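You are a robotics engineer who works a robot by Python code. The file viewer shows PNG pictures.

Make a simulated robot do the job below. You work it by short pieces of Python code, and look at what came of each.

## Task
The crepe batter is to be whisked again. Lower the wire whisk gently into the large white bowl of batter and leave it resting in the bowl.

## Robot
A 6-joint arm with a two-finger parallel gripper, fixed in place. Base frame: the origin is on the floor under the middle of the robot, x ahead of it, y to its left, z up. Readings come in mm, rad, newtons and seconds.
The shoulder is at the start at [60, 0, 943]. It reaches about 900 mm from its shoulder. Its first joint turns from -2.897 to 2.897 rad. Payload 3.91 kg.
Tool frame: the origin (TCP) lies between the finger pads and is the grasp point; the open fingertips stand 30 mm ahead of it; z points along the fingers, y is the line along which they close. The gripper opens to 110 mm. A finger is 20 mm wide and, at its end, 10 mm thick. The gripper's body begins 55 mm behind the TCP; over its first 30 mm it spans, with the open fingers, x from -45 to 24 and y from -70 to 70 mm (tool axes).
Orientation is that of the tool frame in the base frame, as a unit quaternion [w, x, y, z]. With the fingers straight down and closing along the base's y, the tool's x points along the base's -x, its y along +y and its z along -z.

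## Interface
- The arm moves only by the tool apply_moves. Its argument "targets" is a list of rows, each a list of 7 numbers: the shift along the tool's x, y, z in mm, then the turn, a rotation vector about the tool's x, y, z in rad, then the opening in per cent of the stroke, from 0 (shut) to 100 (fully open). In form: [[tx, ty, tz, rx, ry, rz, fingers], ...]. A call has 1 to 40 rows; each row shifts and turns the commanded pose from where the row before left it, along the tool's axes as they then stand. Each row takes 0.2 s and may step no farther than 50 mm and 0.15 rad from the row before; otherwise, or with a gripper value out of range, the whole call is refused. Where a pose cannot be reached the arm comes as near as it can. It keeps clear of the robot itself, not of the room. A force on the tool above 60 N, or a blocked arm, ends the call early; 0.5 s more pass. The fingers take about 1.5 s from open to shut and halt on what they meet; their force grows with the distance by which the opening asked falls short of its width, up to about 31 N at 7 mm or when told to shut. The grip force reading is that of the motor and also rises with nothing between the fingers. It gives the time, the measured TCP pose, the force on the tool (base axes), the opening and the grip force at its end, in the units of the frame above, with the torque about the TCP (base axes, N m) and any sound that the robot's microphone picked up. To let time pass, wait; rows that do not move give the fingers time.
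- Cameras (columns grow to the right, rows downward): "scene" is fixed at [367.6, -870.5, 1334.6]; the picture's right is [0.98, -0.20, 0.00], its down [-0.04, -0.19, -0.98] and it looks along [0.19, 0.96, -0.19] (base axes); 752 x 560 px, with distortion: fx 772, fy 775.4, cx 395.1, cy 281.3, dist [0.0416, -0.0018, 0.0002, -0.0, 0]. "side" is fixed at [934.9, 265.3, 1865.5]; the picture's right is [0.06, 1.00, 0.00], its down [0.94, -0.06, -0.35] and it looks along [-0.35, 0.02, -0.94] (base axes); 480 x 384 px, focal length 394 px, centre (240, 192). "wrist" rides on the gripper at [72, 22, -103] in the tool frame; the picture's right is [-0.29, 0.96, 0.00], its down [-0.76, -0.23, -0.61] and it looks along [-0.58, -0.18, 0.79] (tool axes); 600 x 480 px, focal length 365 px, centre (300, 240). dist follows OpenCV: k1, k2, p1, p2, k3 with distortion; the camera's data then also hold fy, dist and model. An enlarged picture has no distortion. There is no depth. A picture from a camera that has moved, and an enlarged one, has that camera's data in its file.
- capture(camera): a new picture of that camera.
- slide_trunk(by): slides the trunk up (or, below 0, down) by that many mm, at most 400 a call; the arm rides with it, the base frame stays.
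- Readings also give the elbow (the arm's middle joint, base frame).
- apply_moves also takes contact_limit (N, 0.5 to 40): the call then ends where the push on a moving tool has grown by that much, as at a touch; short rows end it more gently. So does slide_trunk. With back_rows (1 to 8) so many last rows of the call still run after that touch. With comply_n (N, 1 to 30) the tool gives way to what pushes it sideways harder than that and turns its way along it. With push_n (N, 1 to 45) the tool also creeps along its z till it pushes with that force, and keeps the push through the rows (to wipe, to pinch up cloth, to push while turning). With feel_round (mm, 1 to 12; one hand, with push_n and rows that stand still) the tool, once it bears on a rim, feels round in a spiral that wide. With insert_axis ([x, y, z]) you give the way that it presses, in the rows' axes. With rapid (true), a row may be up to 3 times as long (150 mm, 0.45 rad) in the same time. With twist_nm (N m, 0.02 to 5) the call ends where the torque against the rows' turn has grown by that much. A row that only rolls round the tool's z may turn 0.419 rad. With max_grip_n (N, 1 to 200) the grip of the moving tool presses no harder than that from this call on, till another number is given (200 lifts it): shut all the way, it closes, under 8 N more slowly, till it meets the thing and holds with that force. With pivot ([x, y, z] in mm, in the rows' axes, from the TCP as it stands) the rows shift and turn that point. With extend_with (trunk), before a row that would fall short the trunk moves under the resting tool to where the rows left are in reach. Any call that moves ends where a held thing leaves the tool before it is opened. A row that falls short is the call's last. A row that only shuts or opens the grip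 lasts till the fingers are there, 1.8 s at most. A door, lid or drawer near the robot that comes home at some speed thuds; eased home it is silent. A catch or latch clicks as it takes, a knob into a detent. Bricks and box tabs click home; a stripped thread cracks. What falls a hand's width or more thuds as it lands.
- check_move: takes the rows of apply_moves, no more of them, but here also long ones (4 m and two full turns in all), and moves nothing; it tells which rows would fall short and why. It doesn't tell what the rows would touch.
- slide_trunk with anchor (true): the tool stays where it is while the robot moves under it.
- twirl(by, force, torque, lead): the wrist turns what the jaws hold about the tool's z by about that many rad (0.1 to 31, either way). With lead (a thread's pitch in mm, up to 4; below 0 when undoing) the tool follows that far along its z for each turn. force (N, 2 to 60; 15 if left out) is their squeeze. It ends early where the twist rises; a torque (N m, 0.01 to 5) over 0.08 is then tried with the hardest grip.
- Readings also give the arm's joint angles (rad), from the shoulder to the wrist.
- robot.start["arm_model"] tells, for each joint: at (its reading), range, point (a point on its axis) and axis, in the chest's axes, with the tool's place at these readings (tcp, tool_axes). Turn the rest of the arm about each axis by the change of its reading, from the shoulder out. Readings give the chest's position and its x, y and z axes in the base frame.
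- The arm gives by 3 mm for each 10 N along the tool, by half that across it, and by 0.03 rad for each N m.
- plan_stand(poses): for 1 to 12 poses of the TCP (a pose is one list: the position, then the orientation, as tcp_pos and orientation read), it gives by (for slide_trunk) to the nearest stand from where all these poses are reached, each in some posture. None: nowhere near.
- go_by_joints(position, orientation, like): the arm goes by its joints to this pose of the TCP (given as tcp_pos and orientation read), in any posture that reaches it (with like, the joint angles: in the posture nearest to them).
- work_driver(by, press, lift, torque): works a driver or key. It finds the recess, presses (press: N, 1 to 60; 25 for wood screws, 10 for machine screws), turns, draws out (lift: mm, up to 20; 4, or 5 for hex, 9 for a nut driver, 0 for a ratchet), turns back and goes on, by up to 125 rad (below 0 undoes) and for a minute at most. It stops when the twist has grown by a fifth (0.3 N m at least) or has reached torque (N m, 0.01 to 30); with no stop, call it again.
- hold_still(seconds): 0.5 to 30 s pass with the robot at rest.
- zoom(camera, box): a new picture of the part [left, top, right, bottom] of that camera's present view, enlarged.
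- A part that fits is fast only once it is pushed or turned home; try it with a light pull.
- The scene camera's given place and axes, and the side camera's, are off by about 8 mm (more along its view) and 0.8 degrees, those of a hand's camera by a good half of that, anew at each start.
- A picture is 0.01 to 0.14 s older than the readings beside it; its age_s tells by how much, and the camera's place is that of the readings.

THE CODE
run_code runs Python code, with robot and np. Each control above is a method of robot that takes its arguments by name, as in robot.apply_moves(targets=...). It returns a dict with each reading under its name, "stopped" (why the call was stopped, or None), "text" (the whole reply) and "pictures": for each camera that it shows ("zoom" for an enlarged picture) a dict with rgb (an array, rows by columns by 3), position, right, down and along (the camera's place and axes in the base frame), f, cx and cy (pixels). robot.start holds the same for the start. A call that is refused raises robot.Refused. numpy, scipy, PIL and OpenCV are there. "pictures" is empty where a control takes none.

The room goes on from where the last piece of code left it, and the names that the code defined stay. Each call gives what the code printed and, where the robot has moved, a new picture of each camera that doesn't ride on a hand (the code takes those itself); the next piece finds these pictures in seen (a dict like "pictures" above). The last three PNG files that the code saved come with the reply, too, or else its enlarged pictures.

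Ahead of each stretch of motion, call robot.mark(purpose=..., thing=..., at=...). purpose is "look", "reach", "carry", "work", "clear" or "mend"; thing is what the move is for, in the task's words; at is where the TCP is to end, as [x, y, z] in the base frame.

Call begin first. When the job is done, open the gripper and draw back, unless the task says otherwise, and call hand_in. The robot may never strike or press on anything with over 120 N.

Request:
begin()

```text
The code runs in /workdir/runs/start0.
time: 0.0
tcp_pos: [353.1, 104.3, 1217.3]
orientation: [-0.001, 0.0, 1.0, 0.0]
ft_force: [0.2, 0.2, -0.7]
torque: [0.0, 0.02, -0.01]
grip_width: 110.1
grip_force: 0.1
joint angles: [-0.335, 0.065, 0.0, 1.072, 0.0, 2.004, 0.335]
elbow: [53.4, -1.7, 1307.0]
trunk travel left (down, up): [-383.0, 207.0]
chest position: [0.5, 0.5, 942.1]
chest axes: [[1.0, 0.0004, -0.0002], [-0.0004, 1.0, -0.0006], [0.0002, 0.0006, 1.0]]
at 0 s; pictures: scene, side
```

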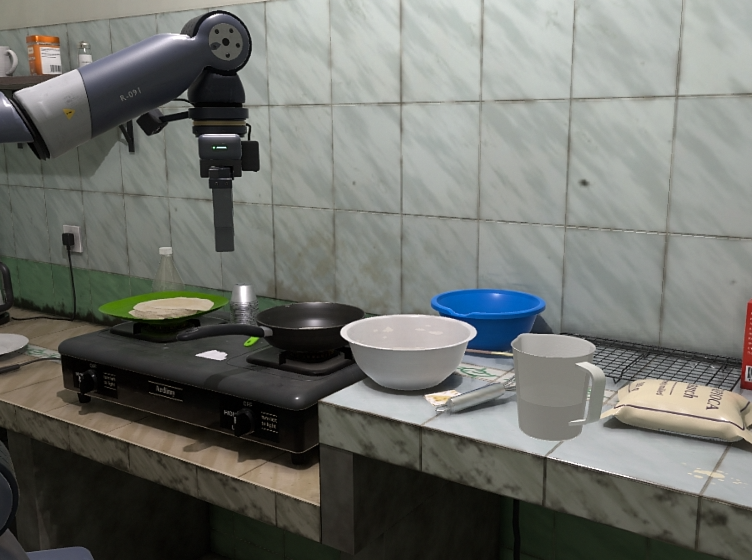

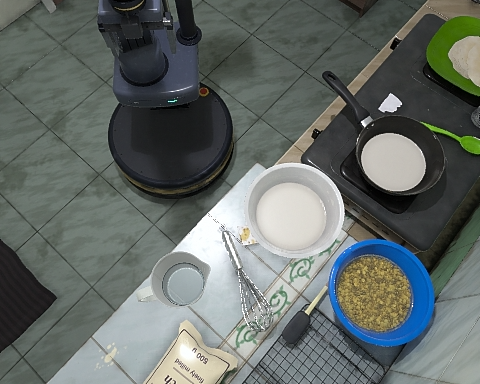

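```python
print(robot.start.keys())
print(robot.start['arm_model'])
for k,v in robot.start['pictures'].items():
    print(k,{a:b for a,b in v.items() if a!='rgb'})
from PIL import Image
z1=robot.zoom(camera='side',box=[190,205,330,345])
z2=robot.zoom(camera='scene',box=[400,330,560,450])
w=robot.capture(camera='wrist')
print(z1['text'],z2['text'],w['text'])
Image.fromarray(z1['pictures']['zoom']['rgb']).save('z1.png')
Image.fromarray(z2['pictures']['zoom']['rgb']).save('z2.png')
Image.fromarray(w['pictures']['wrist']['rgb']).save('w.png')
for r in (z1,z2,w):
  for k,v in r['pictures'].items():
    print(k,v['rgb'].shape,{a:b for a,b in v.items() if a!='rgb'})
```

```text
dict_keys(['stopped', 'text', 'time', 'tcp_pos', 'orientation', 'ft_force', 'torque', 'grip_width', 'grip_force', 'joint angles', 'elbow', 'trunk travel left (down, up)', 'chest position', 'chest axes', 'pictures', 'arm_model'])
{'at': [-0.33545, 0.06545, 0.0, 1.07198, 0.0, 2.00416, 0.33475], 'range': [[-2.86234, 2.86234], [-1.46608, 2.05949], [0.0, 0.0], [0.03491, 2.6529], [-2.86234, 2.86234], [-2.00713, 2.00713], [-3.00197, 3.00197]], 'point': [[59.9, -0.5, -165.5], [59.8, -0.6, 0.2], [66.6, 1.7, 109.1], [54.0, -2.8, 365.4], [158.0, 33.4, 383.3], [353.8, 101.6, 479.4], [353.8, 101.7, 409.4]], 'axis': [[0.0002, 0.0006, -1.0], [-0.3291, 0.9443, 0.0005], [0.0, 0.0, 0.0], [-0.3291, 0.9443, 0.0005], [0.8569, 0.2984, 0.4203], [-0.3291, 0.9443, 0.0005], [0.0002, 0.0006, -1.0]], 'slides': [False, False, False, False, False, False, False], 'tcp': [353.8, 101.7, 274.4], 'tool_axes': [[-1.0, -0.0006, -0.0002], [-0.0006, 1.0, 0.0006], [0.0002, 0.0006, -1.0]]}
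scene {'position': array([ 367.6, -870.5, 1334.6]), 'right': array([ 0.9801, -0.1986,  0.    ]), 'down': array([-0.0382, -0.1885, -0.9813]), 'along': array([ 0.1949,  0.9618, -0.1923]), 'f': 772.0, 'cx': 395.1, 'cy': 281.3, 'fy': 775.4, 'dist': array([ 0.0416, -0.0018,  0.0002, -0.    ,  0.    ]), 'model': 'radial', 'age_s': 0.117}
wrist {'position': array([ 282.6,  126.8, 1319.2]), 'right': array([2.892e-01, 9.573e-01, 7.000e-04]), 'down': array([ 0.7593, -0.2299,  0.6088]), 'along': array([ 0.583 , -0.1756, -0.7933]), 'f': 365.1, 'cx': 300.0, 'cy': 240.0, 'age_s': 0.135}
side {'position': array([ 934.9,  265.3, 1865.5]), 'right': array([0.0621, 0.9981, 0.    ]), 'down': array([ 0.9362, -0.0583, -0.3466]), 'along': array([-0.3459,  0.0215, -0.938 ]), 'f': 394.4, 'cx': 240.0, 'cy': 192.0, 'age_s': 0.118}
2.74 times; it has an f, cx and cy of its own 4.70 times; it has an f, cx and cy of its own taken
zoom (384, 480, 3) {'position': array([ 934.9,  265.3, 1865.5]), 'right': array([0.0621, 0.9981, 0.    ]), 'down': array([ 0.9362, -0.0583, -0.3466]), 'along': array([-0.3459,  0.0215, -0.938 ]), 'f': 1081.8, 'cx': 185.1, 'cy': -35.7, 'age_s': 0.118}
zoom (561, 752, 3) {'position': array([ 367.6, -870.5, 1334.6]), 'right': array([ 0.9801, -0.1986,  0.    ]), 'down': array([-0.0382, -0.1885, -0.9813]), 'along': array([ 0.1949,  0.9618, -0.1923]), 'f': 3631.7, 'cx': -22.6, 'cy': -227.8, 'age_s': 0.117}
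wrist (480, 600, 3) {'position': array([ 282.6,  126.8, 1319.2]), 'right': array([2.892e-01, 9.573e-01, 7.000e-04]), 'down': array([ 0.7593, -0.2299,  0.6088]), 'along': array([ 0.583 , -0.1756, -0.7933]), 'f': 365.1, 'cx': 300.0, 'cy': 240.0, 'age_s': 0.135}
at 0 s; pictures: z1.png, z2.png, w.png
```

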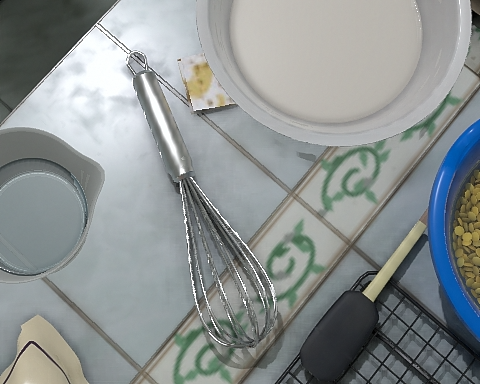

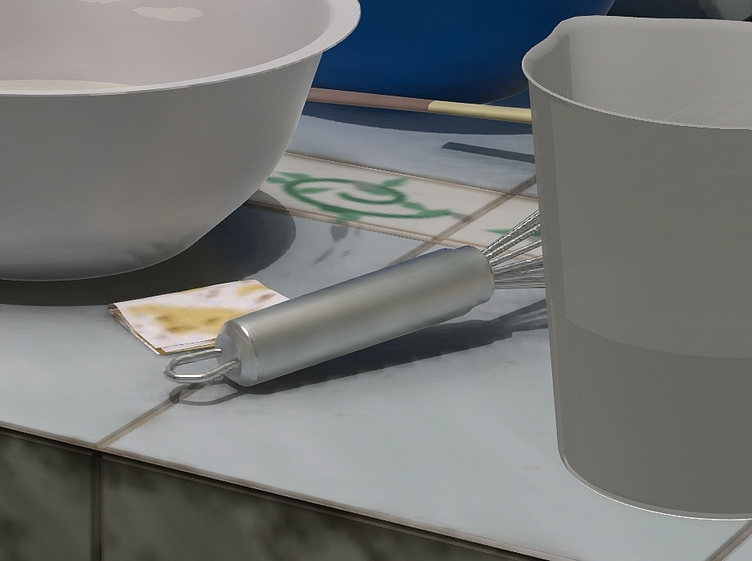

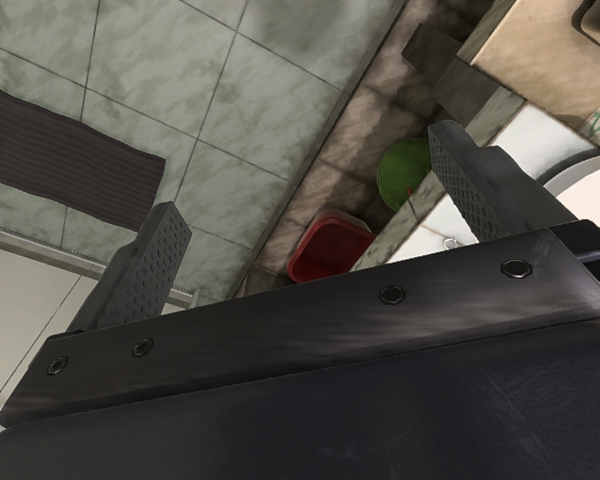

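```python
import cv2
from scipy.spatial.transform import Rotation as Rot
def ray(c,u,v):
    if 'dist' in c:
        K=np.array([[c['f'],0,c['cx']],[0,c.get('fy',c['f']),c['cy']],[0,0,1]])
        x,y=cv2.undistortPoints(np.array([[[u,v]]],float),K,np.array(c['dist']))[0,0]
    else:
        x=(u-c['cx'])/c['f'];y=(v-c['cy'])/c.get('fy',c['f'])
    d=c['along']+x*c['right']+y*c['down']
    return np.array(c['position']),d/np.linalg.norm(d)
def tri(*rs):
    A=np.zeros((3,3));b=np.zeros(3)
    for o,d in rs:
        M=np.eye(3)-np.outer(d,d);A+=M;b+=M@o
    p=np.linalg.solve(A,b)
    return p,[float(np.linalg.norm(np.cross(p-o,d)).round(1)) for o,d in rs]
def onz(r,z):
    o,d=r;return o+d*(z-o[2])/d[2]
def proj(c,P):
    P=np.atleast_2d(P)-c['position']
    x=P@c['right']/(P@c['along']);y=P@c['down']/(P@c['along'])
    if 'dist' in c:
        k=c['dist'];r2=x*x+y*y;s=1+k[0]*r2+k[1]*r2*r2;x=x*s;y=y*s
    return np.stack([c['f']*x+c['cx'],c.get('fy',c['f'])*y+c['cy']],1)
np.set_printoptions(precision=3,suppress=True)
Z1=z1['pictures']['zoom'];Z2=z2['pictures']['zoom'];W0=w['pictures']['wrist']
S=robot.start['pictures']['scene'];D=robot.start['pictures']['side']
print('loop',tri(ray(Z1,134,52),ray(Z2,168,372)), tri(ray(Z1,134,52),ray(Z2,168,372),ray(W0,447,238)))
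print('hend',tri(ray(Z1,143,74),ray(Z2,234,353)))
print('hfront',tri(ray(Z1,182,176),ray(Z2,480,274)))
print('tile edge',tri(ray(Z1,97,24),ray(Z2,98,446)))
print('paper',tri(ray(Z1,178,59),ray(Z2,157,350)),tri(ray(Z1,194,110),ray(Z2,290,300)))
print('tile x',tri(ray(Z1,292,193),ray(Z2,285,153)))
z3=robot.zoom(camera='side',box=[230,155,370,267])
z4=robot.zoom(camera='scene',box=[325,290,495,417])
Z3=z3['pictures']['zoom'];Z4=z4['pictures']['zoom']
Image.fromarray(Z3['rgb']).resize((960,768),Image.LANCZOS).save('z3.png')
Image.fromarray(Z4['rgb']).save('z4.png')
z5=robot.zoom(camera='wrist',box=[400,100,600,260]);Z5=z5['pictures']['zoom']
Image.fromarray(Z5['rgb']).save('z5.png')
```

```text
loop (array([660.232, 236.435, 906.872]), [3.9, 3.9]) (array([656.971, 237.963, 901.087]), [6.1, 6.2, 7.1])
hend (array([683.482, 243.353, 909.733]), [2.6, 2.6])
hfront (array([779.677, 273.026, 921.078]), [2.5, 2.5])
tile edge (array([628.238, 202.661, 896.559]), [3.7, 3.7])
paper (array([667.037, 276.532, 899.533]), [4.2, 4.2]) (array([717.839, 288.089, 910.085]), [4.5, 4.5])
tile x (array([771.354, 376.889, 927.551]), [33.6, 33.6])
at 0 s; pictures: z3.png, z4.png, z5.png
```

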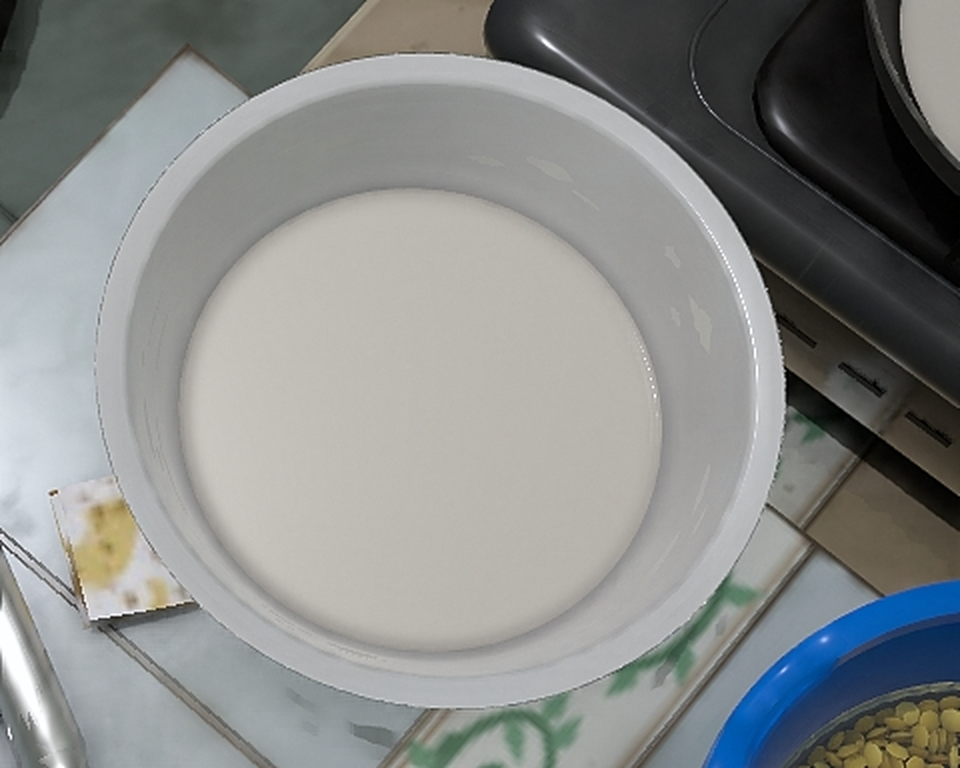

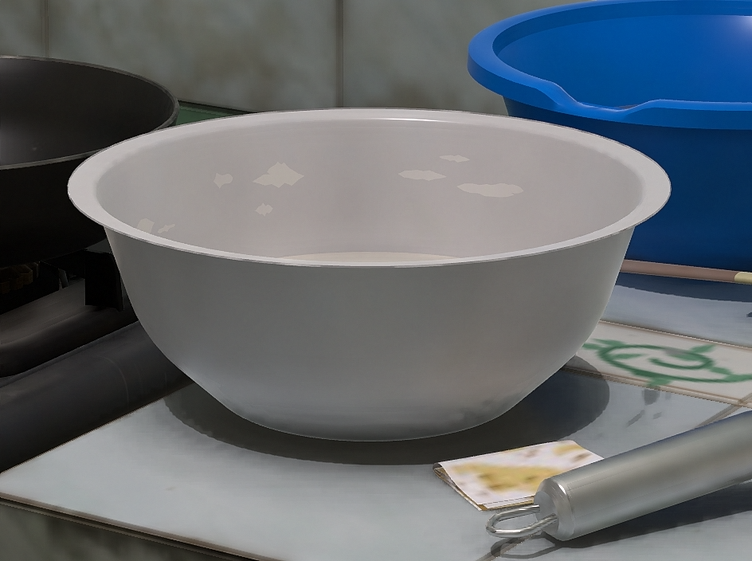

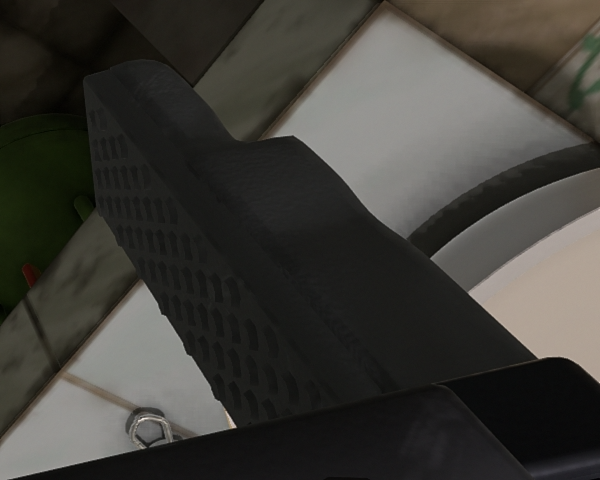

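```python
from scipy.optimize import least_squares
rim3=np.array([(96,370),(112,270),(165,172),(247,99),(330,64),(420,53),(520,66),(640,120),(730,210),(775,310),(785,390),(765,505),(700,610),(600,678),(460,708),(330,688),(200,604),(120,490)])/2
rim4=np.array([(68,190),(110,148),(180,124),(280,111),(370,108),(470,113),(560,125),(640,153),(671,187),(640,222),(560,250),(460,263),(370,267),(270,263),(180,250),(105,226)])
def res(p):
    r=[]
    for c,pts in ((Z3,rim3),(Z4,rim4)):
        th=np.linspace(0,2*np.pi,2000)
        C=np.stack([p[0]+p[3]*np.cos(th),p[1]+p[3]*np.sin(th),p[2]+0*th],1)
        q=proj(c,C)
        for u in pts: r.append(np.min(np.linalg.norm(q-u,axis=1))/c['f']*1100)
    return r
f=least_squares(res,[670,380,990,115],diff_step=1e-3);print(f.x,np.array(f.fun))
def fitc(c,pts,z):
    P=np.array([onz(ray(c,*u),z)[:2] for u in pts])
    f=least_squares(lambda p:np.linalg.norm(P-p[:2],axis=1)-p[2],[*P.mean(0),100]);return f.x,np.std(f.fun)
for z in (975,980,985,990,995): print(z,fitc(Z3,rim3,z),fitc(Z4,rim4,z))
bat=np.array([(180,410),(200,315),(270,230),(340,196),(410,188),(500,203),(590,257),(645,340),(662,420),(640,520),(570,606),(440,651),(330,632),(235,560),(192,480)])/2
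for z in (920,930,940,950): print('bat',z,fitc(Z3,bat,z))
print('corner',tri(ray(Z3,94,23),ray(S,319,401)),tri(ray(Z3,94,23),ray(S,319,401),ray(Z5,385,0)))
base=[(240,417),(280,431),(330,439),(370,441),(420,438),(470,427),(500,413)]
for z in (893,897,901):print('base',z,fitc(Z4,base,z))
# silhouette profile
cx,cy=f.x[:2]
for u,v in [(104,229),(115,265),(135,315),(160,350),(190,380),(240,417),(636,228),(622,268),(600,320),(575,355),(540,385),(500,413)]:
    o,d=ray(Z4,u,v);t=((np.array([cx,cy])-o[:2])@d[:2])/(d[:2]@d[:2]);P=o+t*d
    print((u,v),np.linalg.norm(P[:2]-[cx,cy]).round(1),P[2].round(1))
for n,(u,v),z in [('tip',(248,346),935),('L',(194,300),932),('R',(275,290),932)]:print(n,onz(ray(Z1,u,v),z))
print('batter far',[onz(ray(Z4,365,252),z) for z in (925,935,945)])
```

```text
[658.536 409.7   987.968 117.673] [0.061 0.929 1.273 0.951 1.331 2.159 2.33  1.221 0.491 0.727 1.132 0.628
 0.723 0.522 0.749 1.873 0.835 1.09  7.271 3.711 3.284 2.398 1.892 1.352
 1.185 0.693 4.463 3.25  1.25  0.655 0.144 1.016 1.94  3.593]
975 (array([655.744, 411.43 , 119.078]), np.float64(0.4105201949793145)) (array([662.841, 464.81 , 126.37 ]), np.float64(1.791919669701315))
980 (array([657.311, 410.61 , 118.41 ]), np.float64(0.40821519669197986)) (array([658.736, 446.244, 124.613]), np.float64(1.7670042126698695))
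985 (array([658.879, 409.789, 117.741]), np.float64(0.40591019840460074)) (array([654.631, 427.677, 122.856]), np.float64(1.742088755638419))
990 (array([660.446, 408.969, 117.072]), np.float64(0.4036052001172308)) (array([650.525, 409.11 , 121.099]), np.float64(1.7171732986069863))
995 (array([662.014, 408.148, 116.404]), np.float64(0.40130020182985565)) (array([646.42 , 390.544, 119.342]), np.float64(1.692257841575566))
bat 920 (array([655.334, 411.278,  88.178]), np.float64(0.5059693328022248))
bat 930 (array([658.291, 409.734,  87.246]), np.float64(0.50061799136593))
bat 940 (array([661.248, 408.19 ,  86.313]), np.float64(0.49526664992962877))
bat 950 (array([664.204, 406.646,  85.38 ]), np.float64(0.48991530849332504))
corner (array([488.892, 340.912, 895.562]), [4.0, 4.0]) (array([485.514, 341.49 , 891.863]), [5.5, 5.2, 5.6])
base 893 (array([655.675, 435.931,  58.939]), np.float64(0.23808235511054845))
base 897 (array([653.066, 424.097,  58.405]), np.float64(0.23592581203890545))
base 901 (array([650.456, 412.263,  57.871]), np.float64(0.23376926896725753))
(104, 229) 112.6 971.5
(115, 265) 108.4 956.5
(135, 315) 100.7 935.6
(160, 350) 90.9 920.7
(190, 380) 79.0 907.8
(240, 417) 59.0 891.8
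(636, 228) 98.1 972.6
(622, 268) 92.9 956.0
(600, 320) 84.6 934.2
(575, 355) 74.9 919.2
(540, 385) 61.2 906.2
(500, 413) 45.3 893.9
tip [924.402 317.045 935.   ]
L [885.91  275.675 932.   ]
R [882.173 343.118 932.   ]
batter far [array([676.056, 531.398, 925.   ]), array([668.525, 497.172, 935.   ]), array([660.994, 462.946, 945.   ])]
at 0 s; pictures: none, as the robot has not moved
```

```python
Z6=robot.zoom(camera='scene',box=[110,85,340,257])['pictures']['zoom']
Z7=robot.zoom(camera='side',box=[125,235,235,323])['pictures']['zoom']
Z8=robot.zoom(camera='scene',box=[470,322,640,449])['pictures']['zoom']
Z9=robot.zoom(camera='side',box=[80,0,230,120])['pictures']['zoom']
Image.fromarray(Z6['rgb']).save('z6.png')
Image.fromarray(np.hstack([Z7['rgb'],Z9['rgb']])).save('z7.png')
Image.fromarray(Z8['rgb']).save('z8.png')
```

```text
at 0 s; pictures: z6.png, z7.png, z8.png
```

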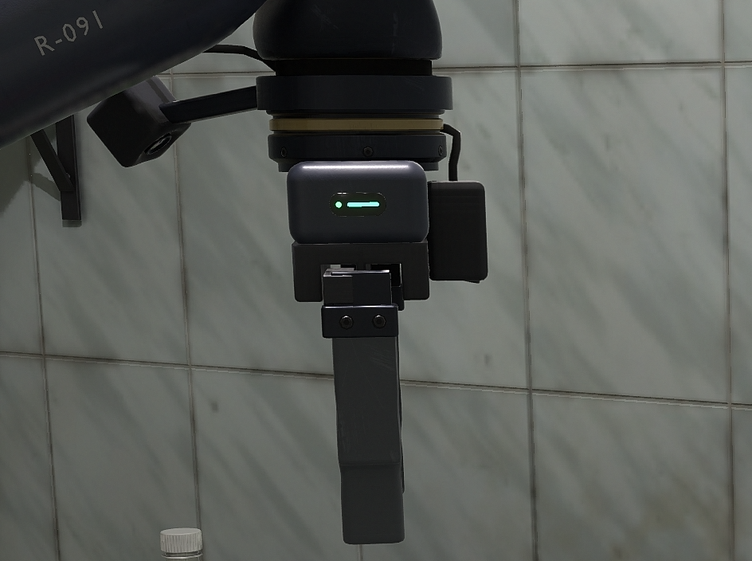

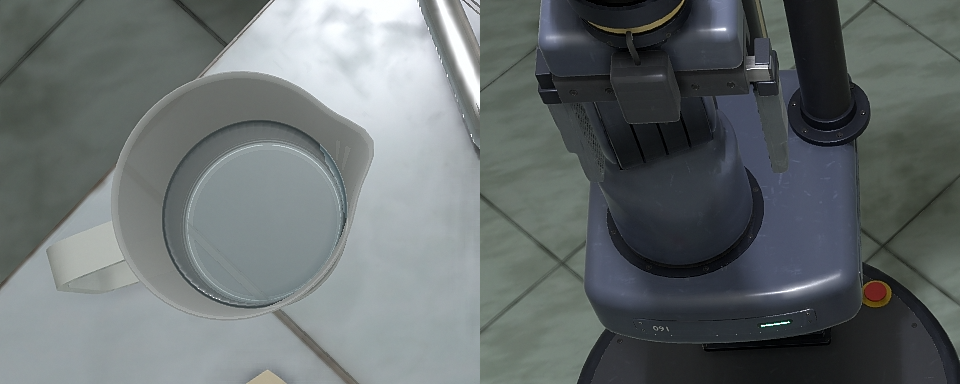

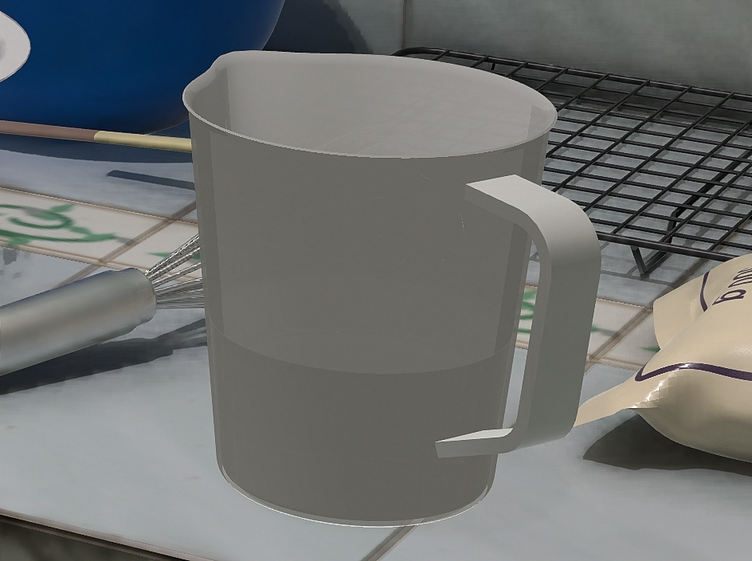

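```python
print('spout',tri(ray(Z7,371,138),ray(Z8,232,52)))
print('jhandle',tri(ray(Z7,113,221),ray(Z8,467,185)))
jr=[(112,190),(130,130),(180,85),(240,72),(120,250),(160,300),(230,320),(290,302),(335,255)]
for z in (1015,1025):print(fitc(Z7,jr,z))
tcp=np.array(robot.start['tcp_pos'])
def Rq(q): return Rot.from_quat([q[1],q[2],q[3],q[0]]).as_matrix()
R0=Rq(robot.start['orientation'])
for p in [(10,-65,30),(-10,-65,30),(-10,55,30),(-10,65,30),(-10,-55,30),(24,-65,-55),(-24,-65,-55),(-45,-20,-60)]:
    P=tcp+R0@np.array(p);print(p,proj(Z6,P),proj(Z9,P)+[480,0],proj(W0,P))
for p in [(10,-65,30),(10,-55,30),(10,55,30),(10,65,30),(24,-65,-55),(24,65,-55)]:
    P=tcp+R0@np.array(p);print(p,proj(W0,P))
# rail ends seen by the wrist camera on the plane tool x=24
for u in [(48,336),(546,227),(585,220),(0,428),(600,320)]:
    o,d=ray(W0,*u);o=R0.T@(o-tcp);d=R0.T@d;print(u,o+d*(24-o[0])/d[0])
```

```text
spout (array([ 787.781,  211.777, 1028.707]), [2.6, 2.6])
jhandle (array([ 818.004,   85.45 , 1017.597]), [2.8, 2.8])
(array([810.009, 141.452,  59.535]), np.float64(0.48239313287659397))
(array([811.478, 142.908,  58.835]), np.float64(0.4767212559468435))
(10, -65, 30) [[353.961 566.283]] [[595.97  152.636]] [[143.874 206.411]]
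(-10, -65, 30) [[411.5   564.566]] [[594.574 177.327]] [[167.462 241.928]]
(-10, 55, 30) [[411.119 516.772]] [[777.561 168.066]] [[435.892 173.143]]
(-10, 65, 30) [[411.091 513.274]] [[792.758 167.297]] [[461.806 166.503]]
(-10, -55, 30) [[411.465 560.121]] [[609.866 176.553]] [[187.215 236.866]]
(24, -65, -55) [[302.402 325.816]] [[555.531  36.798]] [[-22.091 363.6  ]]
(-24, -65, -55) [[443.15  324.167]] [[550.903 100.222]] [[108.804 454.695]]
(-45, -20, -60) [[498.96 301.49]] [[623.839 118.917]] [[275.439 482.986]]
(10, -65, 30) [[143.874 206.411]]
(10, -55, 30) [[164.862 200.558]]
(10, 55, 30) [[431.995 126.052]]
(10, 65, 30) [[460.145 118.201]]
(24, -65, -55) [[-22.091 363.6  ]]
(24, 65, -55) [[647.471 221.364]]
(48, 336) [ 24.    -49.181 -51.2  ]
(546, 227) [ 24.     52.144 -51.297]
(585, 220) [ 24.     57.993 -51.668]
(0, 428) [ 24.    -45.948 -71.423]
(600, 320) [ 24.     48.993 -70.696]
at 0 s; pictures: none, as the robot has not moved
```

```python
def zm(cam,box,name=None,scale=1):
    c=robot.zoom(camera=cam,box=box)['pictures']['zoom']
    if scale!=1:
        c=dict(c);h,w_=c['rgb'].shape[:2]
        c['rgb']=np.array(Image.fromarray(c['rgb']).resize((w_*scale,h*scale),Image.LANCZOS))
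        c['f']*=scale;c['cx']*=scale;c['cy']*=scale
    c['cam']=cam
    if name: Image.fromarray(c['rgb']).save(name)
    return c
G1=zm('side',[88,0,188,80],None,2)
Image.fromarray((255*(G1['rgb']/255.)**0.6).astype('uint8')).save('g1.png')
G2=zm('side',[165,150,305,262],'g2.png',2)
G3=zm('scene',[305,345,475,472],'g3.png')
```

```text
at 0 s; pictures: g1.png, g2.png, g3.png
```

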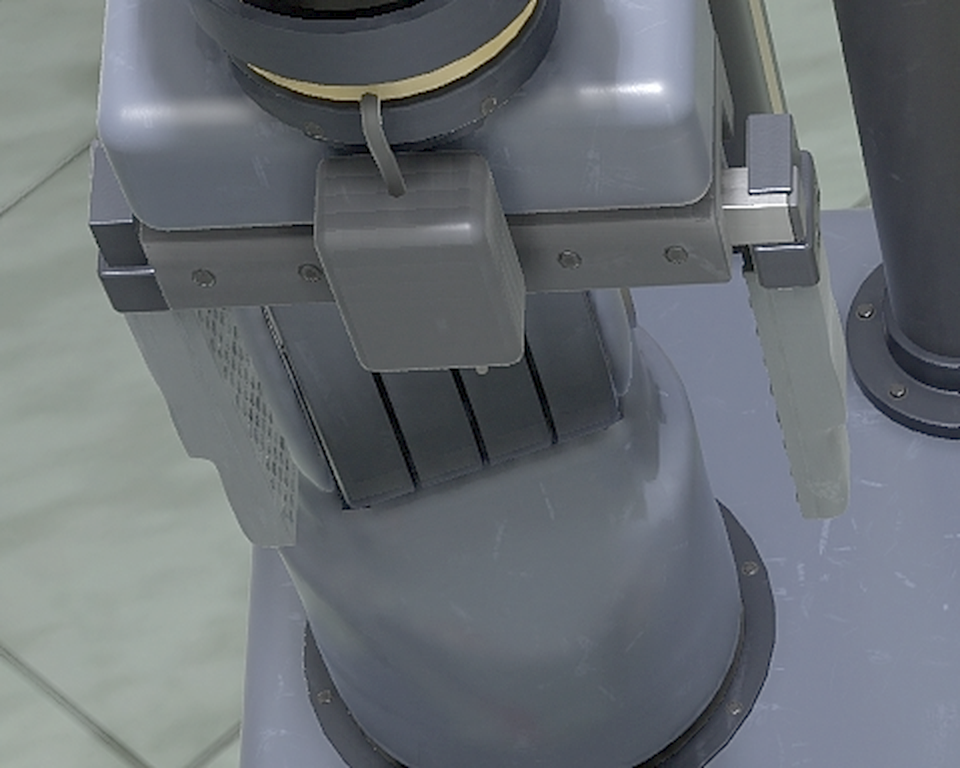

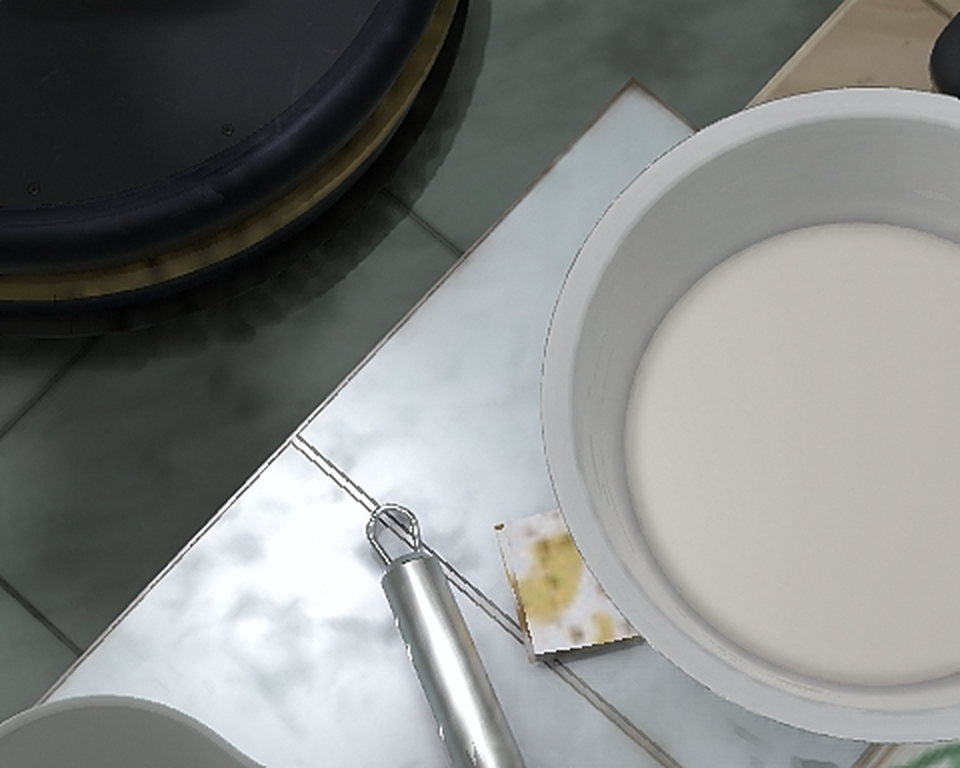

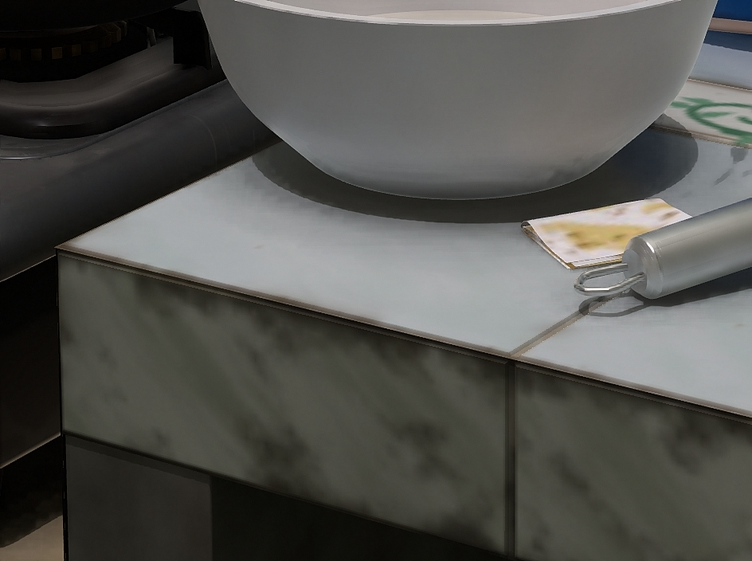

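```python
for c in (Z1,Z3,Z7,Z9,D):c['cam']='side'
for c in (Z2,Z4,Z6,Z8,S):c['cam']='scene'
for c in (W0,Z5):c['cam']='wrist'
CI={'scene':0,'side':1,'wrist':2}
def corr(c,E):
    e=E[CI[c['cam']]];M=np.stack([c['right'],c['down'],c['along']],1)
    M2=M@Rot.from_rotvec(e[3:]).as_matrix()
    d={k:v for k,v in c.items()};d['position']=c['position']+M@e[:3];d['right'],d['down'],d['along']=M2.T
    return d
T=lambda p:tcp+R0@np.array(p,float)
known=[(G1,(295,545),T((-10,-55,30))),(G1,(801,518),T((-10,55,30))),(Z6,(344,544),T((10,-64,30))),(Z6,(403,543),T((-10,-64,30))),
 (W0,(172,201),T((10,-55,30))),(W0,(192,235),T((-10,-55,30))),(Z5,(83,77),T((10,55,30))),(Z5,(95,205),T((-10,55,30)))]
obs={'corner':[(G2,(632,78)),(G3,(56,248)),(Z5,(386,0))],
 'edge':[(G2,(293,436)),(G3,(511,357)),(Z5,(58,373))],
 'loop':[(G2,(385,507)),(G3,(577,287)),(Z5,(136,411))],
 'paper':[(G2,(496,524)),(G3,(572,265))],
 'hend':[(G2,(407,560)),(Z2,(228,354))],
 'hfront':[(Z1,(183,177)),(Z2,(482,273))],
 'spout':[(Z7,(371,138)),(Z8,(232,52))],
 'jh':[(Z7,(113,221)),(Z8,(467,185))]}
flat=['corner','edge']
def BA(obs,known,flat,circles=[]):
    names=list(obs)
    P0=np.array([tri(*[ray(c,*u) for c,u in obs[n]])[0] for n in names])
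    def e_(c,u,P):
        return (proj(c,P)[0]-u)/c['f']*((P-c['position'])@c['along'])
    def res(x):
        E=x[:18].reshape(3,6).copy();E[:,3:]/=1000;B=x[18:22];P=x[22:].reshape(-1,3);r=[]
        for i,s in enumerate((1,1,.6)): r+=list(E[i]/(s*np.array([5,5,9,.008,.008,.008])))
        for c,u,Q in known:r+=list(e_(corr(c,E),u,Q)/(0.5 if c['cam']=='wrist' else 1.5))
        for n,Q in zip(names,P):
            for c,u in obs[n]:r+=list(e_(corr(c,E),u,Q)/1.0)
        zs=np.array([P[names.index(n)][2] for n in flat]);r+=list((zs-zs.mean())/.5)
        for c,pts in circles:
            cc=corr(c,E)
            for u in pts:
                o,d=ray(cc,*u);Q=onz((o,d),B[2]);v=Q[:2]-B[:2];n=np.linalg.norm(v)
                k=(d[:2]@v/n)/d[2]
                r.append((n-B[3])/np.sqrt(1+k*k)/1.5)
        return np.array(r)
    f=least_squares(res,np.r_[np.zeros(18),657,410,988,118,P0.ravel()],loss='soft_l1')
    E=f.x[:18].reshape(3,6).copy();E[:,3:]/=1000
    print('cost',f.cost,'\n',E,'\nbowl',f.x[18:22])
    P=dict(zip(names,f.x[22:].reshape(-1,3)))
    for n in names:print(n,P[n],[np.linalg.norm(e_(corr(c,E),u,P[n])).round(1).item() for c,u in obs[n]])
    print([np.linalg.norm(e_(corr(c,E),u,Q)).round(1).item() for c,u,Q in known])
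    return E,P,f.x[18:22]
circles=[(Z3,rim3),(Z4,rim4)]
E,PT,BOWL=BA(obs,known,flat,circles)
def ontool(c,u,ax,val):
    o,d=ray(corr(c,E),*u);o=R0.T@(o-tcp);d=R0.T@d;return o+d*(val-o[ax])/d[ax]
for u in [(165,308),(730,282),(143,230),(720,195),(100,130),(705,105)]:print(u,ontool(G1,u,0,-24))
for u in [(362,369),(522,362),(316,235),(497,225)]:print(u,ontool(G1,u,0,-45))
for u in [(295,301),(429,299),(288,240),(288,165),(427,165)]:print(u,ontool(Z6,u,1,-56))
for u in [(487,279),(486,183),(257,80),(453,80),(88,120),(128,166),(190,128),(155,78)]:print(u,ontool(Z6,u,1,0))
for u in [(48,336),(546,227),(585,220),(0,428),(600,320)]:print(u,ontool(W0,u,0,24))
```

```text
cost 9.944427480693143 
 [[ 1.189  1.854  4.168 -0.007  0.001  0.006]
 [ 0.282 -0.764 -2.782  0.001  0.004  0.002]
 [-0.373  1.221 -5.573 -0.001 -0.002  0.007]] 
bowl [654.367 415.987 975.693 119.516]
corner [485.037 345.619 885.664] [0.4, 0.5, 0.6]
edge [626.168 204.681 885.81 ] [0.3, 0.4, 1.1]
loop [657.688 238.262 893.96 ] [0.6, 1.6, 1.4]
paper [666.234 279.279 888.178] [0.3, 0.3]
hend [680.409 245.545 898.068] [0.2, 0.2]
hfront [779.923 276.623 908.376] [0.5, 0.6]
spout [ 786.962  213.154 1017.005] [0.3, 0.3]
jh [ 816.747   84.976 1006.716] [0.5, 0.6]
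[0.3, 0.6, 0.4, 0.2, 0.7, 0.2, 0.1, 1.2]
(165, 308) [-24.    -55.533 -56.905]
(730, 282) [-24.     55.26  -56.339]
(143, 230) [-24.    -53.277 -77.338]
(720, 195) [-24.     57.358 -78.999]
(100, 130) [ -24.     -53.219 -102.22 ]
(705, 105) [ -24.      58.551 -101.181]
(362, 369) [-45.    -15.195 -60.835]
(522, 362) [-45.     15.684 -60.556]
(316, 235) [-45.    -14.355 -95.729]
(497, 225) [-45.     19.148 -95.991]
(295, 301) [ 22.951 -56.    -55.263]
(429, 299) [-22.895 -56.    -55.183]
(288, 240) [ 24.216 -56.    -76.296]
(288, 165) [  22.874  -56.    -101.85 ]
(427, 165) [ -24.167  -56.    -101.544]
(487, 279) [-44.941   0.    -58.619]
(486, 183) [-45.916   0.    -94.019]
(257, 80) [  34.593    0.    -131.438]
(453, 80) [ -35.355    0.    -131.435]
(88, 120) [  94.214    0.    -117.405]
(128, 166) [  81.462    0.    -101.073]
(190, 128) [  59.047    0.    -114.458]
(155, 78) [  70.144    0.    -132.143]
(48, 336) [ 24.    -53.453 -53.164]
(546, 227) [ 24.     53.615 -54.35 ]
(585, 220) [ 24.     59.696 -54.799]
(0, 428) [ 24.    -50.105 -74.623]
(600, 320) [ 24.     50.306 -74.576]
at 0 s; pictures: none, as the robot has not moved
```

```python
def setup():
    global H0,H1,AX,YAW,ZC,bowlP,jugP
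    H0=PT['hend'];H1=PT['hfront'];AX=(H1-H0)/np.linalg.norm(H1-H0);YAW=np.arctan2(AX[1],AX[0]);ZC=np.mean([PT[n][2] for n in flat])
    th=np.linspace(0,2*np.pi,500)
    bowlP=np.vstack([np.stack([BOWL[0]+r*np.cos(th),BOWL[1]+r*np.sin(th),BOWL[2]+dz+0*th],1) for r,dz in [(BOWL[3],0),(BOWL[3]-5,0),(BOWL[3]-10,0),(105,-17),(100,-33)]])
    jr2=np.array([(112,190),(130,130),(180,85),(240,72),(290,85),(325,108),(360,125),(372,140),(372,160),(358,195),(348,230),(335,255),(290,302),(230,320),(160,300),(120,250),(112,190)])
    J=np.array([onz(ray(corr(Z7,E),*u),PT['spout'][2]) for u in jr2])
    J=np.vstack([np.linspace(a,b,10) for a,b in zip(J[:-1],J[1:])])
    jugP=np.vstack([J-[0,0,dz] for dz in (0,15,30)])
setup()
print(np.degrees(YAW),np.degrees(np.arcsin(AX[2])),ZC)
def Rtool(yaw,pitch,roll):
    # pitch>0: fingers point ahead; roll>0: body leans to -y
    return (Rot.from_euler('z',yaw)*Rot.from_euler('y',-np.arcsin(AX[2]))*Rot.from_euler('x',np.radians(roll))*Rot.from_euler('y',np.arcsin(AX[2])-np.radians(pitch))).as_matrix()@np.diag([-1.,1,-1])
def boxes(op):
    h=op/2
    return [((-24,-56,-102),(24,56,-55)),((-45,-17,-96),(-24,17,-58)),((-35,-35,-200),(35,35,-102)),((58,0,-134),(95,45,-98)),
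      ((-10,h,3),(10,h+10,30)),((-10,-h-10,3),(10,-h,30)),((-13,h,-55),(13,h+15,3)),((-13,-h-15,-55),(13,-h,3))]
def clear(p,R,op,P):
    Q=(P-p)@R;m=1e9
    for lo,hi in boxes(op):
        d=np.maximum(np.array(lo)-Q,Q-np.array(hi));m=min(m,(np.linalg.norm(np.maximum(d,0),axis=1)+np.minimum(d.max(1),0)).min())
    return m
def low(p,R,op):
    return min((p+R@np.array([x,y,30]))[2] for x in(-10,10) for y in (-op/2-10,op/2+10))-ZC
def grasp(s,pitch,roll,d):
    R=Rtool(YAW,pitch,roll);return H0+AX*s-R[:,2]*(30-d),R
for s in (45,55,65):
  for pitch in (8,12,16):
    for roll in (0,4,7,10):
        p,R=grasp(s,pitch,roll,7.5)
        print(s,pitch,roll,'bowl %.1f jug %.1f counter %.1f'%(clear(p,R,38,bowlP),min(clear(p+[0,0,dz],R,38,jugP) for dz in (0,15,30)),low(p,R,38)))
def quat(R):
    q=Rot.from_matrix(R).as_quat();return [float(q[3]),*map(float,q[:3])]
pg,Rg=grasp(55,12,7,7.5)
print(pg,robot.plan_stand(poses=[[*map(float,pg),*quat(Rg)],[*map(float,pg+[0,0,130]),*quat(Rg)]])['text'])
# whisk's outline in its own axis
c=corr(Z1,E);N=np.cross([0,0,1],AX);N/=np.linalg.norm(N);U=np.cross(AX,N)
for u in [(248,346),(232,347),(215,338),(200,315),(192,285),(188,240),(265,336),(275,318),(274,290),(258,262),(225,222),(134,52)]:
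    o,d=ray(c,*u);P=o+d*((H0-o)@U)/(d@U);print(u,((P-H0)@AX).round(1),((P-H0)@N).round(1))
```

```text
17.34323311999304 5.64656825556016 885.7369727077958
45 8 0 bowl 0.2 jug 25.1 counter 7.9
45 8 4 bowl 4.2 jug 21.0 counter 5.9
45 8 7 bowl 8.6 jug 17.0 counter 4.5
45 8 10 bowl 13.4 jug 11.8 counter 3.0
45 12 0 bowl -1.8 jug 28.9 counter 7.3
45 12 4 bowl 2.5 jug 24.6 counter 5.4
45 12 7 bowl 7.3 jug 21.2 counter 3.9
45 12 10 bowl 12.2 jug 16.9 counter 2.5
45 16 0 bowl -3.4 jug 32.3 counter 6.8
45 16 4 bowl 1.7 jug 28.1 counter 4.8
45 16 7 bowl 6.5 jug 24.5 counter 3.3
45 16 10 bowl 11.3 jug 20.9 counter 1.9
55 8 0 bowl 1.3 jug 18.2 counter 8.9
55 8 4 bowl 4.9 jug 14.2 counter 6.9
55 8 7 bowl 8.9 jug 10.9 counter 5.5
55 8 10 bowl 13.4 jug 6.0 counter 4.0
55 12 0 bowl -1.1 jug 22.0 counter 8.3
55 12 4 bowl 2.4 jug 18.2 counter 6.3
55 12 7 bowl 6.9 jug 15.1 counter 4.9
55 12 10 bowl 11.7 jug 11.0 counter 3.4
55 16 0 bowl -3.3 jug 25.8 counter 7.8
55 16 4 bowl 0.9 jug 22.1 counter 5.8
55 16 7 bowl 5.5 jug 18.9 counter 4.3
55 16 10 bowl 10.3 jug 15.1 counter 2.9
65 8 0 bowl 2.2 jug 11.5 counter 9.9
65 8 4 bowl 5.9 jug 7.3 counter 7.9
65 8 7 bowl 9.7 jug 4.2 counter 6.4
65 8 10 bowl 14.1 jug 0.2 counter 5.0
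65 12 0 bowl -0.3 jug 15.1 counter 9.3
65 12 4 bowl 3.4 jug 11.3 counter 7.3
65 12 7 bowl 7.3 jug 8.3 counter 5.9
65 12 10 bowl 11.9 jug 5.1 counter 4.4
65 16 0 bowl -2.6 jug 18.9 counter 8.8
65 16 4 bowl 0.6 jug 15.2 counter 6.8
65 16 7 bowl 5.2 jug 12.4 counter 5.3
65 16 10 bowl 9.9 jug 9.0 counter 3.9
[729.016 257.87  925.322] by: None
(248, 346) 255.8 -0.4
(232, 347) 251.8 -13.0
(215, 338) 240.1 -23.4
(200, 315) 218.6 -28.3
(192, 285) 193.5 -25.7
(188, 240) 157.2 -15.4
(265, 336) 253.6 15.7
(275, 318) 243.5 29.0
(274, 290) 222.4 37.1
(258, 262) 196.2 33.5
(225, 222) 154.5 20.0
(134, 52) -22.5 0.1
at 0 s; pictures: scene, side
```

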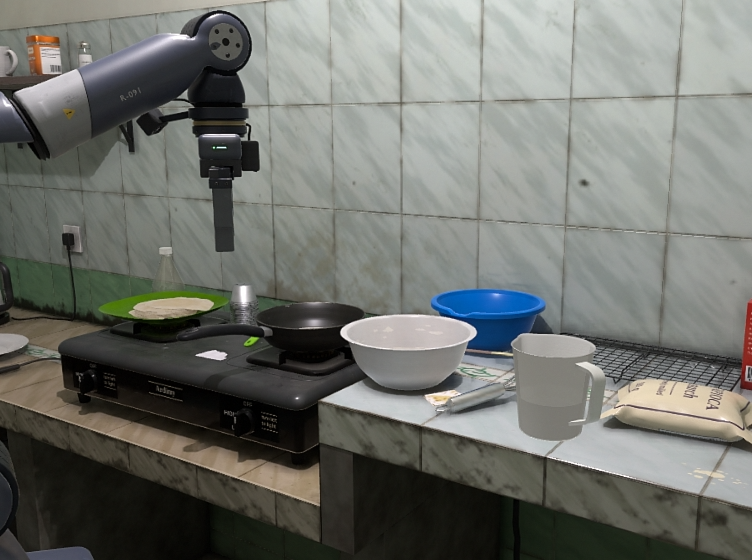

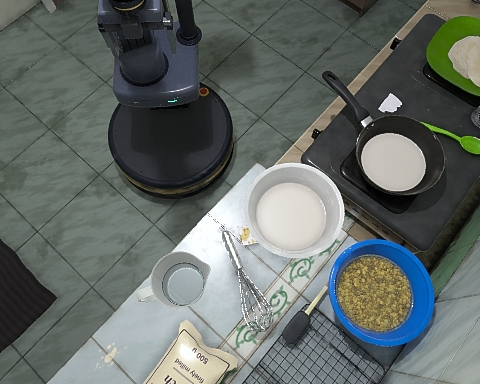

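```python
AM=robot.start['arm_model'];CH=np.array(robot.start['chest position'])
def fk(q,by=0):
    p=np.array(AM['tcp']);R=np.array(AM['tool_axes']).T
    for i in range(6,-1,-1):
        if i==2:continue
        a=np.array(AM['axis'][i]);o=np.array(AM['point'][i]);M=Rot.from_rotvec(a*(q[i]-AM['at'][i])).as_matrix()
        p=o+M@(p-o);R=M@R
    return p+CH+[0,0,by],R
RG=np.array(AM['range']);ii=[0,1,3,4,5,6]
def ik(p,R,by,q0=None):
    def full(x):q=np.zeros(7);q[ii]=x;return q
    def r(x):
        a,b=fk(full(x),by);return np.r_[a-p,200*Rot.from_matrix(R.T@b).as_rotvec()]
    x0=np.array([-.35,.9,.5,0,1.5,0]) if q0 is None else np.array(q0)[ii]
    f=least_squares(r,np.clip(x0,RG[ii,0]+1e-4,RG[ii,1]-1e-4),bounds=(RG[ii,0],RG[ii,1]));return full(f.x),round(float(np.linalg.norm(f.fun)),1)
for pitch in (10,14,18,22,26,30):
    p,R=grasp(52,pitch,9,7.5)
    print(pitch,robot.plan_stand(poses=[[*map(float,p),*quat(R)]])['text'],robot.plan_stand(poses=[[*map(float,p),*quat(R)],[*map(float,p+[-30,0,130]),*quat(R)]])['text'])
    for by in (0,100,180):print('   ',by,ik(p,R,by))
```

```text
10 by: None by: None
    0 (array([-0.324,  1.292,  0.   ,  0.035,  0.153,  1.628,  0.043]), 2.1)
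    100 (array([-0.324,  1.304,  0.   ,  0.305,  0.156,  1.357, -0.001]), 0.0)
    180 (array([-0.324,  1.395,  0.   ,  0.362,  0.163,  1.212, -0.025]), 0.0)
14 by: 200.0 by: 200.0
    0 (array([-0.325,  1.181,  0.   ,  0.264,  0.151,  1.449,  0.026]), 0.0)
    100 (array([-0.325,  1.228,  0.   ,  0.469,  0.161,  1.2  , -0.014]), 0.0)
    180 (array([-0.325,  1.329,  0.   ,  0.51 ,  0.172,  1.061, -0.04 ]), 0.0)
18 by: 100.0 by: 200.0
    0 (array([-0.326,  1.097,  0.   ,  0.439,  0.152,  1.289,  0.013]), 0.0)
    100 (array([-0.326,  1.17 ,  0.   ,  0.598,  0.167,  1.06 , -0.026]), 0.0)
    180 (array([-0.326,  1.278,  0.   ,  0.63 ,  0.183,  0.922, -0.056]), 0.0)
22 by: 100.0 by: 200.0
    0 (array([-0.327,  1.035,  0.   ,  0.575,  0.155,  1.147,  0.003]), 0.0)
    100 (array([-0.327,  1.123,  0.   ,  0.708,  0.176,  0.927, -0.039]), 0.0)
    180 (array([-0.327,  1.238,  0.   ,  0.732,  0.199,  0.791, -0.073]), 0.0)
26 by: 100.0 by: 200.0
    0 (array([-0.329,  0.984,  0.   ,  0.689,  0.159,  1.014, -0.006]), 0.0)
    100 (array([-0.329,  1.085,  0.   ,  0.804,  0.189,  0.8  , -0.054]), 0.0)
    180 (array([-0.329,  1.206,  0.   ,  0.822,  0.22 ,  0.665, -0.096]), 0.0)
30 by: 100.0 by: 200.0
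    0 (array([-0.331,  0.942,  0.   ,  0.789,  0.166,  0.886, -0.015]), 0.0)
    100 (array([-0.331,  1.055,  0.   ,  0.89 ,  0.206,  0.676, -0.071]), 0.0)
    180 (array([-0.331,  1.181,  0.   ,  0.901,  0.251,  0.542, -0.126]), 0.0)
at 0 s; pictures: scene, side
```

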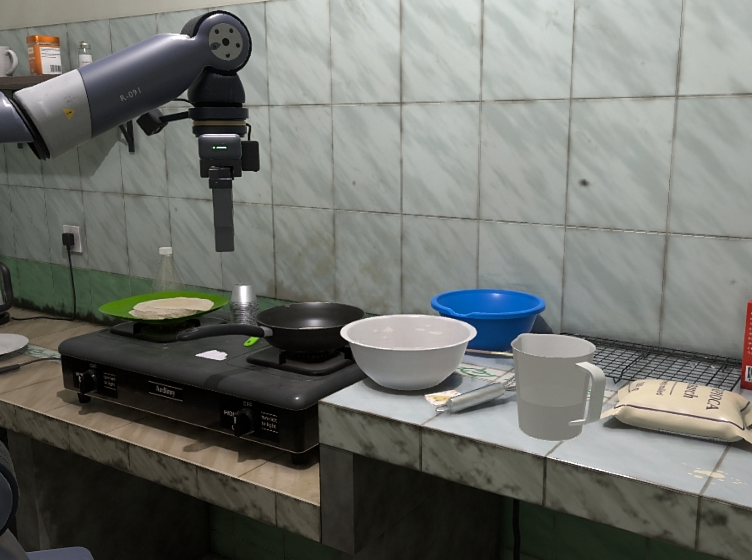

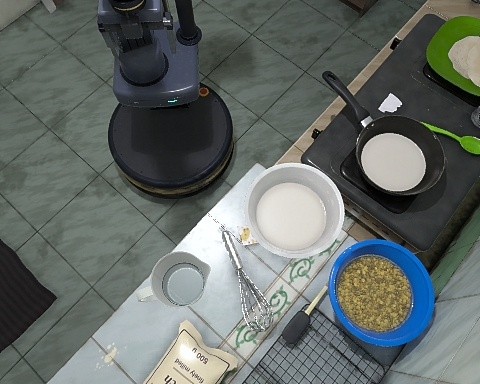

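```python
from matplotlib.path import Path as MPath
```

```text
Traceback (most recent call last):
  File "code10", line 1, in <module>
    from matplotlib.path import Path as MPath
ModuleNotFoundError: No module named 'matplotlib'
at 0 s; pictures: none, as the robot has not moved
```

```python
sil=np.array([(100,100),(104,229),(115,265),(135,315),(160,350),(190,380),(240,417),(280,431),(330,439),(370,441),(420,438),(470,427),(500,413),(540,385),(575,355),(600,320),(622,268),(636,228),(640,100)],np.float32)
c=corr(Z4,E);th=np.linspace(0,2*np.pi,90)
for h in (0,3,6,10,15,20,25,30,40,50,60,70):
    for r in np.arange(115,20,-.5):
        q=proj(c,np.stack([BOWL[0]+r*np.cos(th),BOWL[1]+r*np.sin(th),ZC+h+0*th],1))
        if min(cv2.pointPolygonTest(sil,(float(a),float(b)),True) for a,b in q)>-1.5:break
    print(h,r,end='; ')
print()
for z in (920,925,930):print(z,fitc(corr(Z3,E),bat,z),np.linalg.norm(onz(ray(c,365,252),z)[:2]-BOWL[:2]))
SG=54
pg,Rg=grasp(SG,17,10,7.5)
def Wframe(yaw,slope,roll):return (Rot.from_euler('z',yaw)*Rot.from_euler('y',-np.radians(slope))*Rot.from_euler('x',np.radians(roll))).as_matrix()
Wg=Wframe(YAW,np.degrees(np.arcsin(AX[2])),10)
headT=Rg.T@(H0+AX*222-pg);RWT=Wg.T@Rg
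def pose_head(h,yaw,slope,roll=0):
    R=Wframe(yaw,slope,roll)@RWT;return h-R@headT,R
for yaw in (18,25,32):
    y=np.radians(yaw);hf=np.array([BOWL[0]+39*np.cos(y),BOWL[1]+39*np.sin(y),ZC+36])
    pf,Rf=pose_head(hf,y,-24);pa,Ra=pose_head(hf+[0,0,110],y,-20)
    ps=[(pg,Rg),(pg-Rg[:,2]*130,Rg),(pa,Ra),(pf,Rf)]
    print(yaw,pf,robot.plan_stand(poses=[[*map(float,p),*quat(R)] for p,R in ps])['text'])
    for p,R in ps:print('  ',ik(p,R,200))
for b in range(0,140,15):
    p=pg-Rg[:,2]*b;print(b,'bowl %.1f jug %.1f'%(clear(p,Rg,40,bowlP),clear(p,Rg,40,jugP)))
```

```text
0 53.5; 3 59.0; 6 63.0; 10 68.0; 15 74.0; 20 79.0; 25 84.0; 30 88.0; 40 94.0; 50 98.0; 60 101.5; 70 105.0; 
920 (array([653.847, 416.04 ,  88.56 ]), np.float64(0.5256699903034449)) 89.53009226085501
925 (array([655.33 , 415.247,  88.094]), np.float64(0.5228985639022073)) 72.49700345900808
930 (array([656.813, 414.453,  87.627]), np.float64(0.520127137500967)) 55.466605291511804
18 [ 550.18   382.135 1012.023] by: None
   (array([-0.32 ,  1.33 ,  0.   ,  0.583,  0.206,  0.937, -0.072]), 0.0)
   (array([-0.285,  1.035,  0.   ,  0.793,  0.206,  1.028, -0.091]), 0.0)
   (array([-0.65 ,  1.088,  0.   ,  0.465,  0.05 ,  1.731,  0.34 ]), 0.0)
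   (array([-0.64 ,  1.244,  0.   ,  0.465,  0.07 ,  1.643,  0.323]), 0.0)
25 [ 555.082  369.69  1012.023] by: None
   (array([-0.32 ,  1.33 ,  0.   ,  0.583,  0.206,  0.937, -0.072]), 0.0)
   (array([-0.285,  1.035,  0.   ,  0.793,  0.206,  1.028, -0.091]), 0.0)
   (array([-0.634,  1.076,  0.   ,  0.489,  0.03 ,  1.726,  0.2  ]), 0.0)
   (array([-0.628,  1.235,  0.   ,  0.483,  0.041,  1.641,  0.19 ]), 0.0)
32 [ 561.464  357.935 1012.023] by: None
   (array([-0.32 ,  1.33 ,  0.   ,  0.583,  0.206,  0.937, -0.072]), 0.0)
   (array([-0.285,  1.035,  0.   ,  0.793,  0.206,  1.028, -0.091]), 0.0)
   (array([-0.618,  1.07 ,  0.   ,  0.5  ,  0.009,  1.723,  0.06 ]), 0.0)
   (array([-0.616,  1.231,  0.   ,  0.492,  0.012,  1.64 ,  0.057]), 0.0)
0 bowl 10.1 jug 16.9
15 bowl 21.7 jug 17.0
30 bowl 28.1 jug 17.4
45 bowl 28.1 jug 18.0
60 bowl 30.2 jug 23.2
75 bowl 33.1 jug 34.5
90 bowl 36.0 jug 41.0
105 bowl 43.8 jug 41.5
120 bowl 54.4 jug 44.7
135 bowl 66.6 jug 47.5
at 0 s; pictures: scene, side
```

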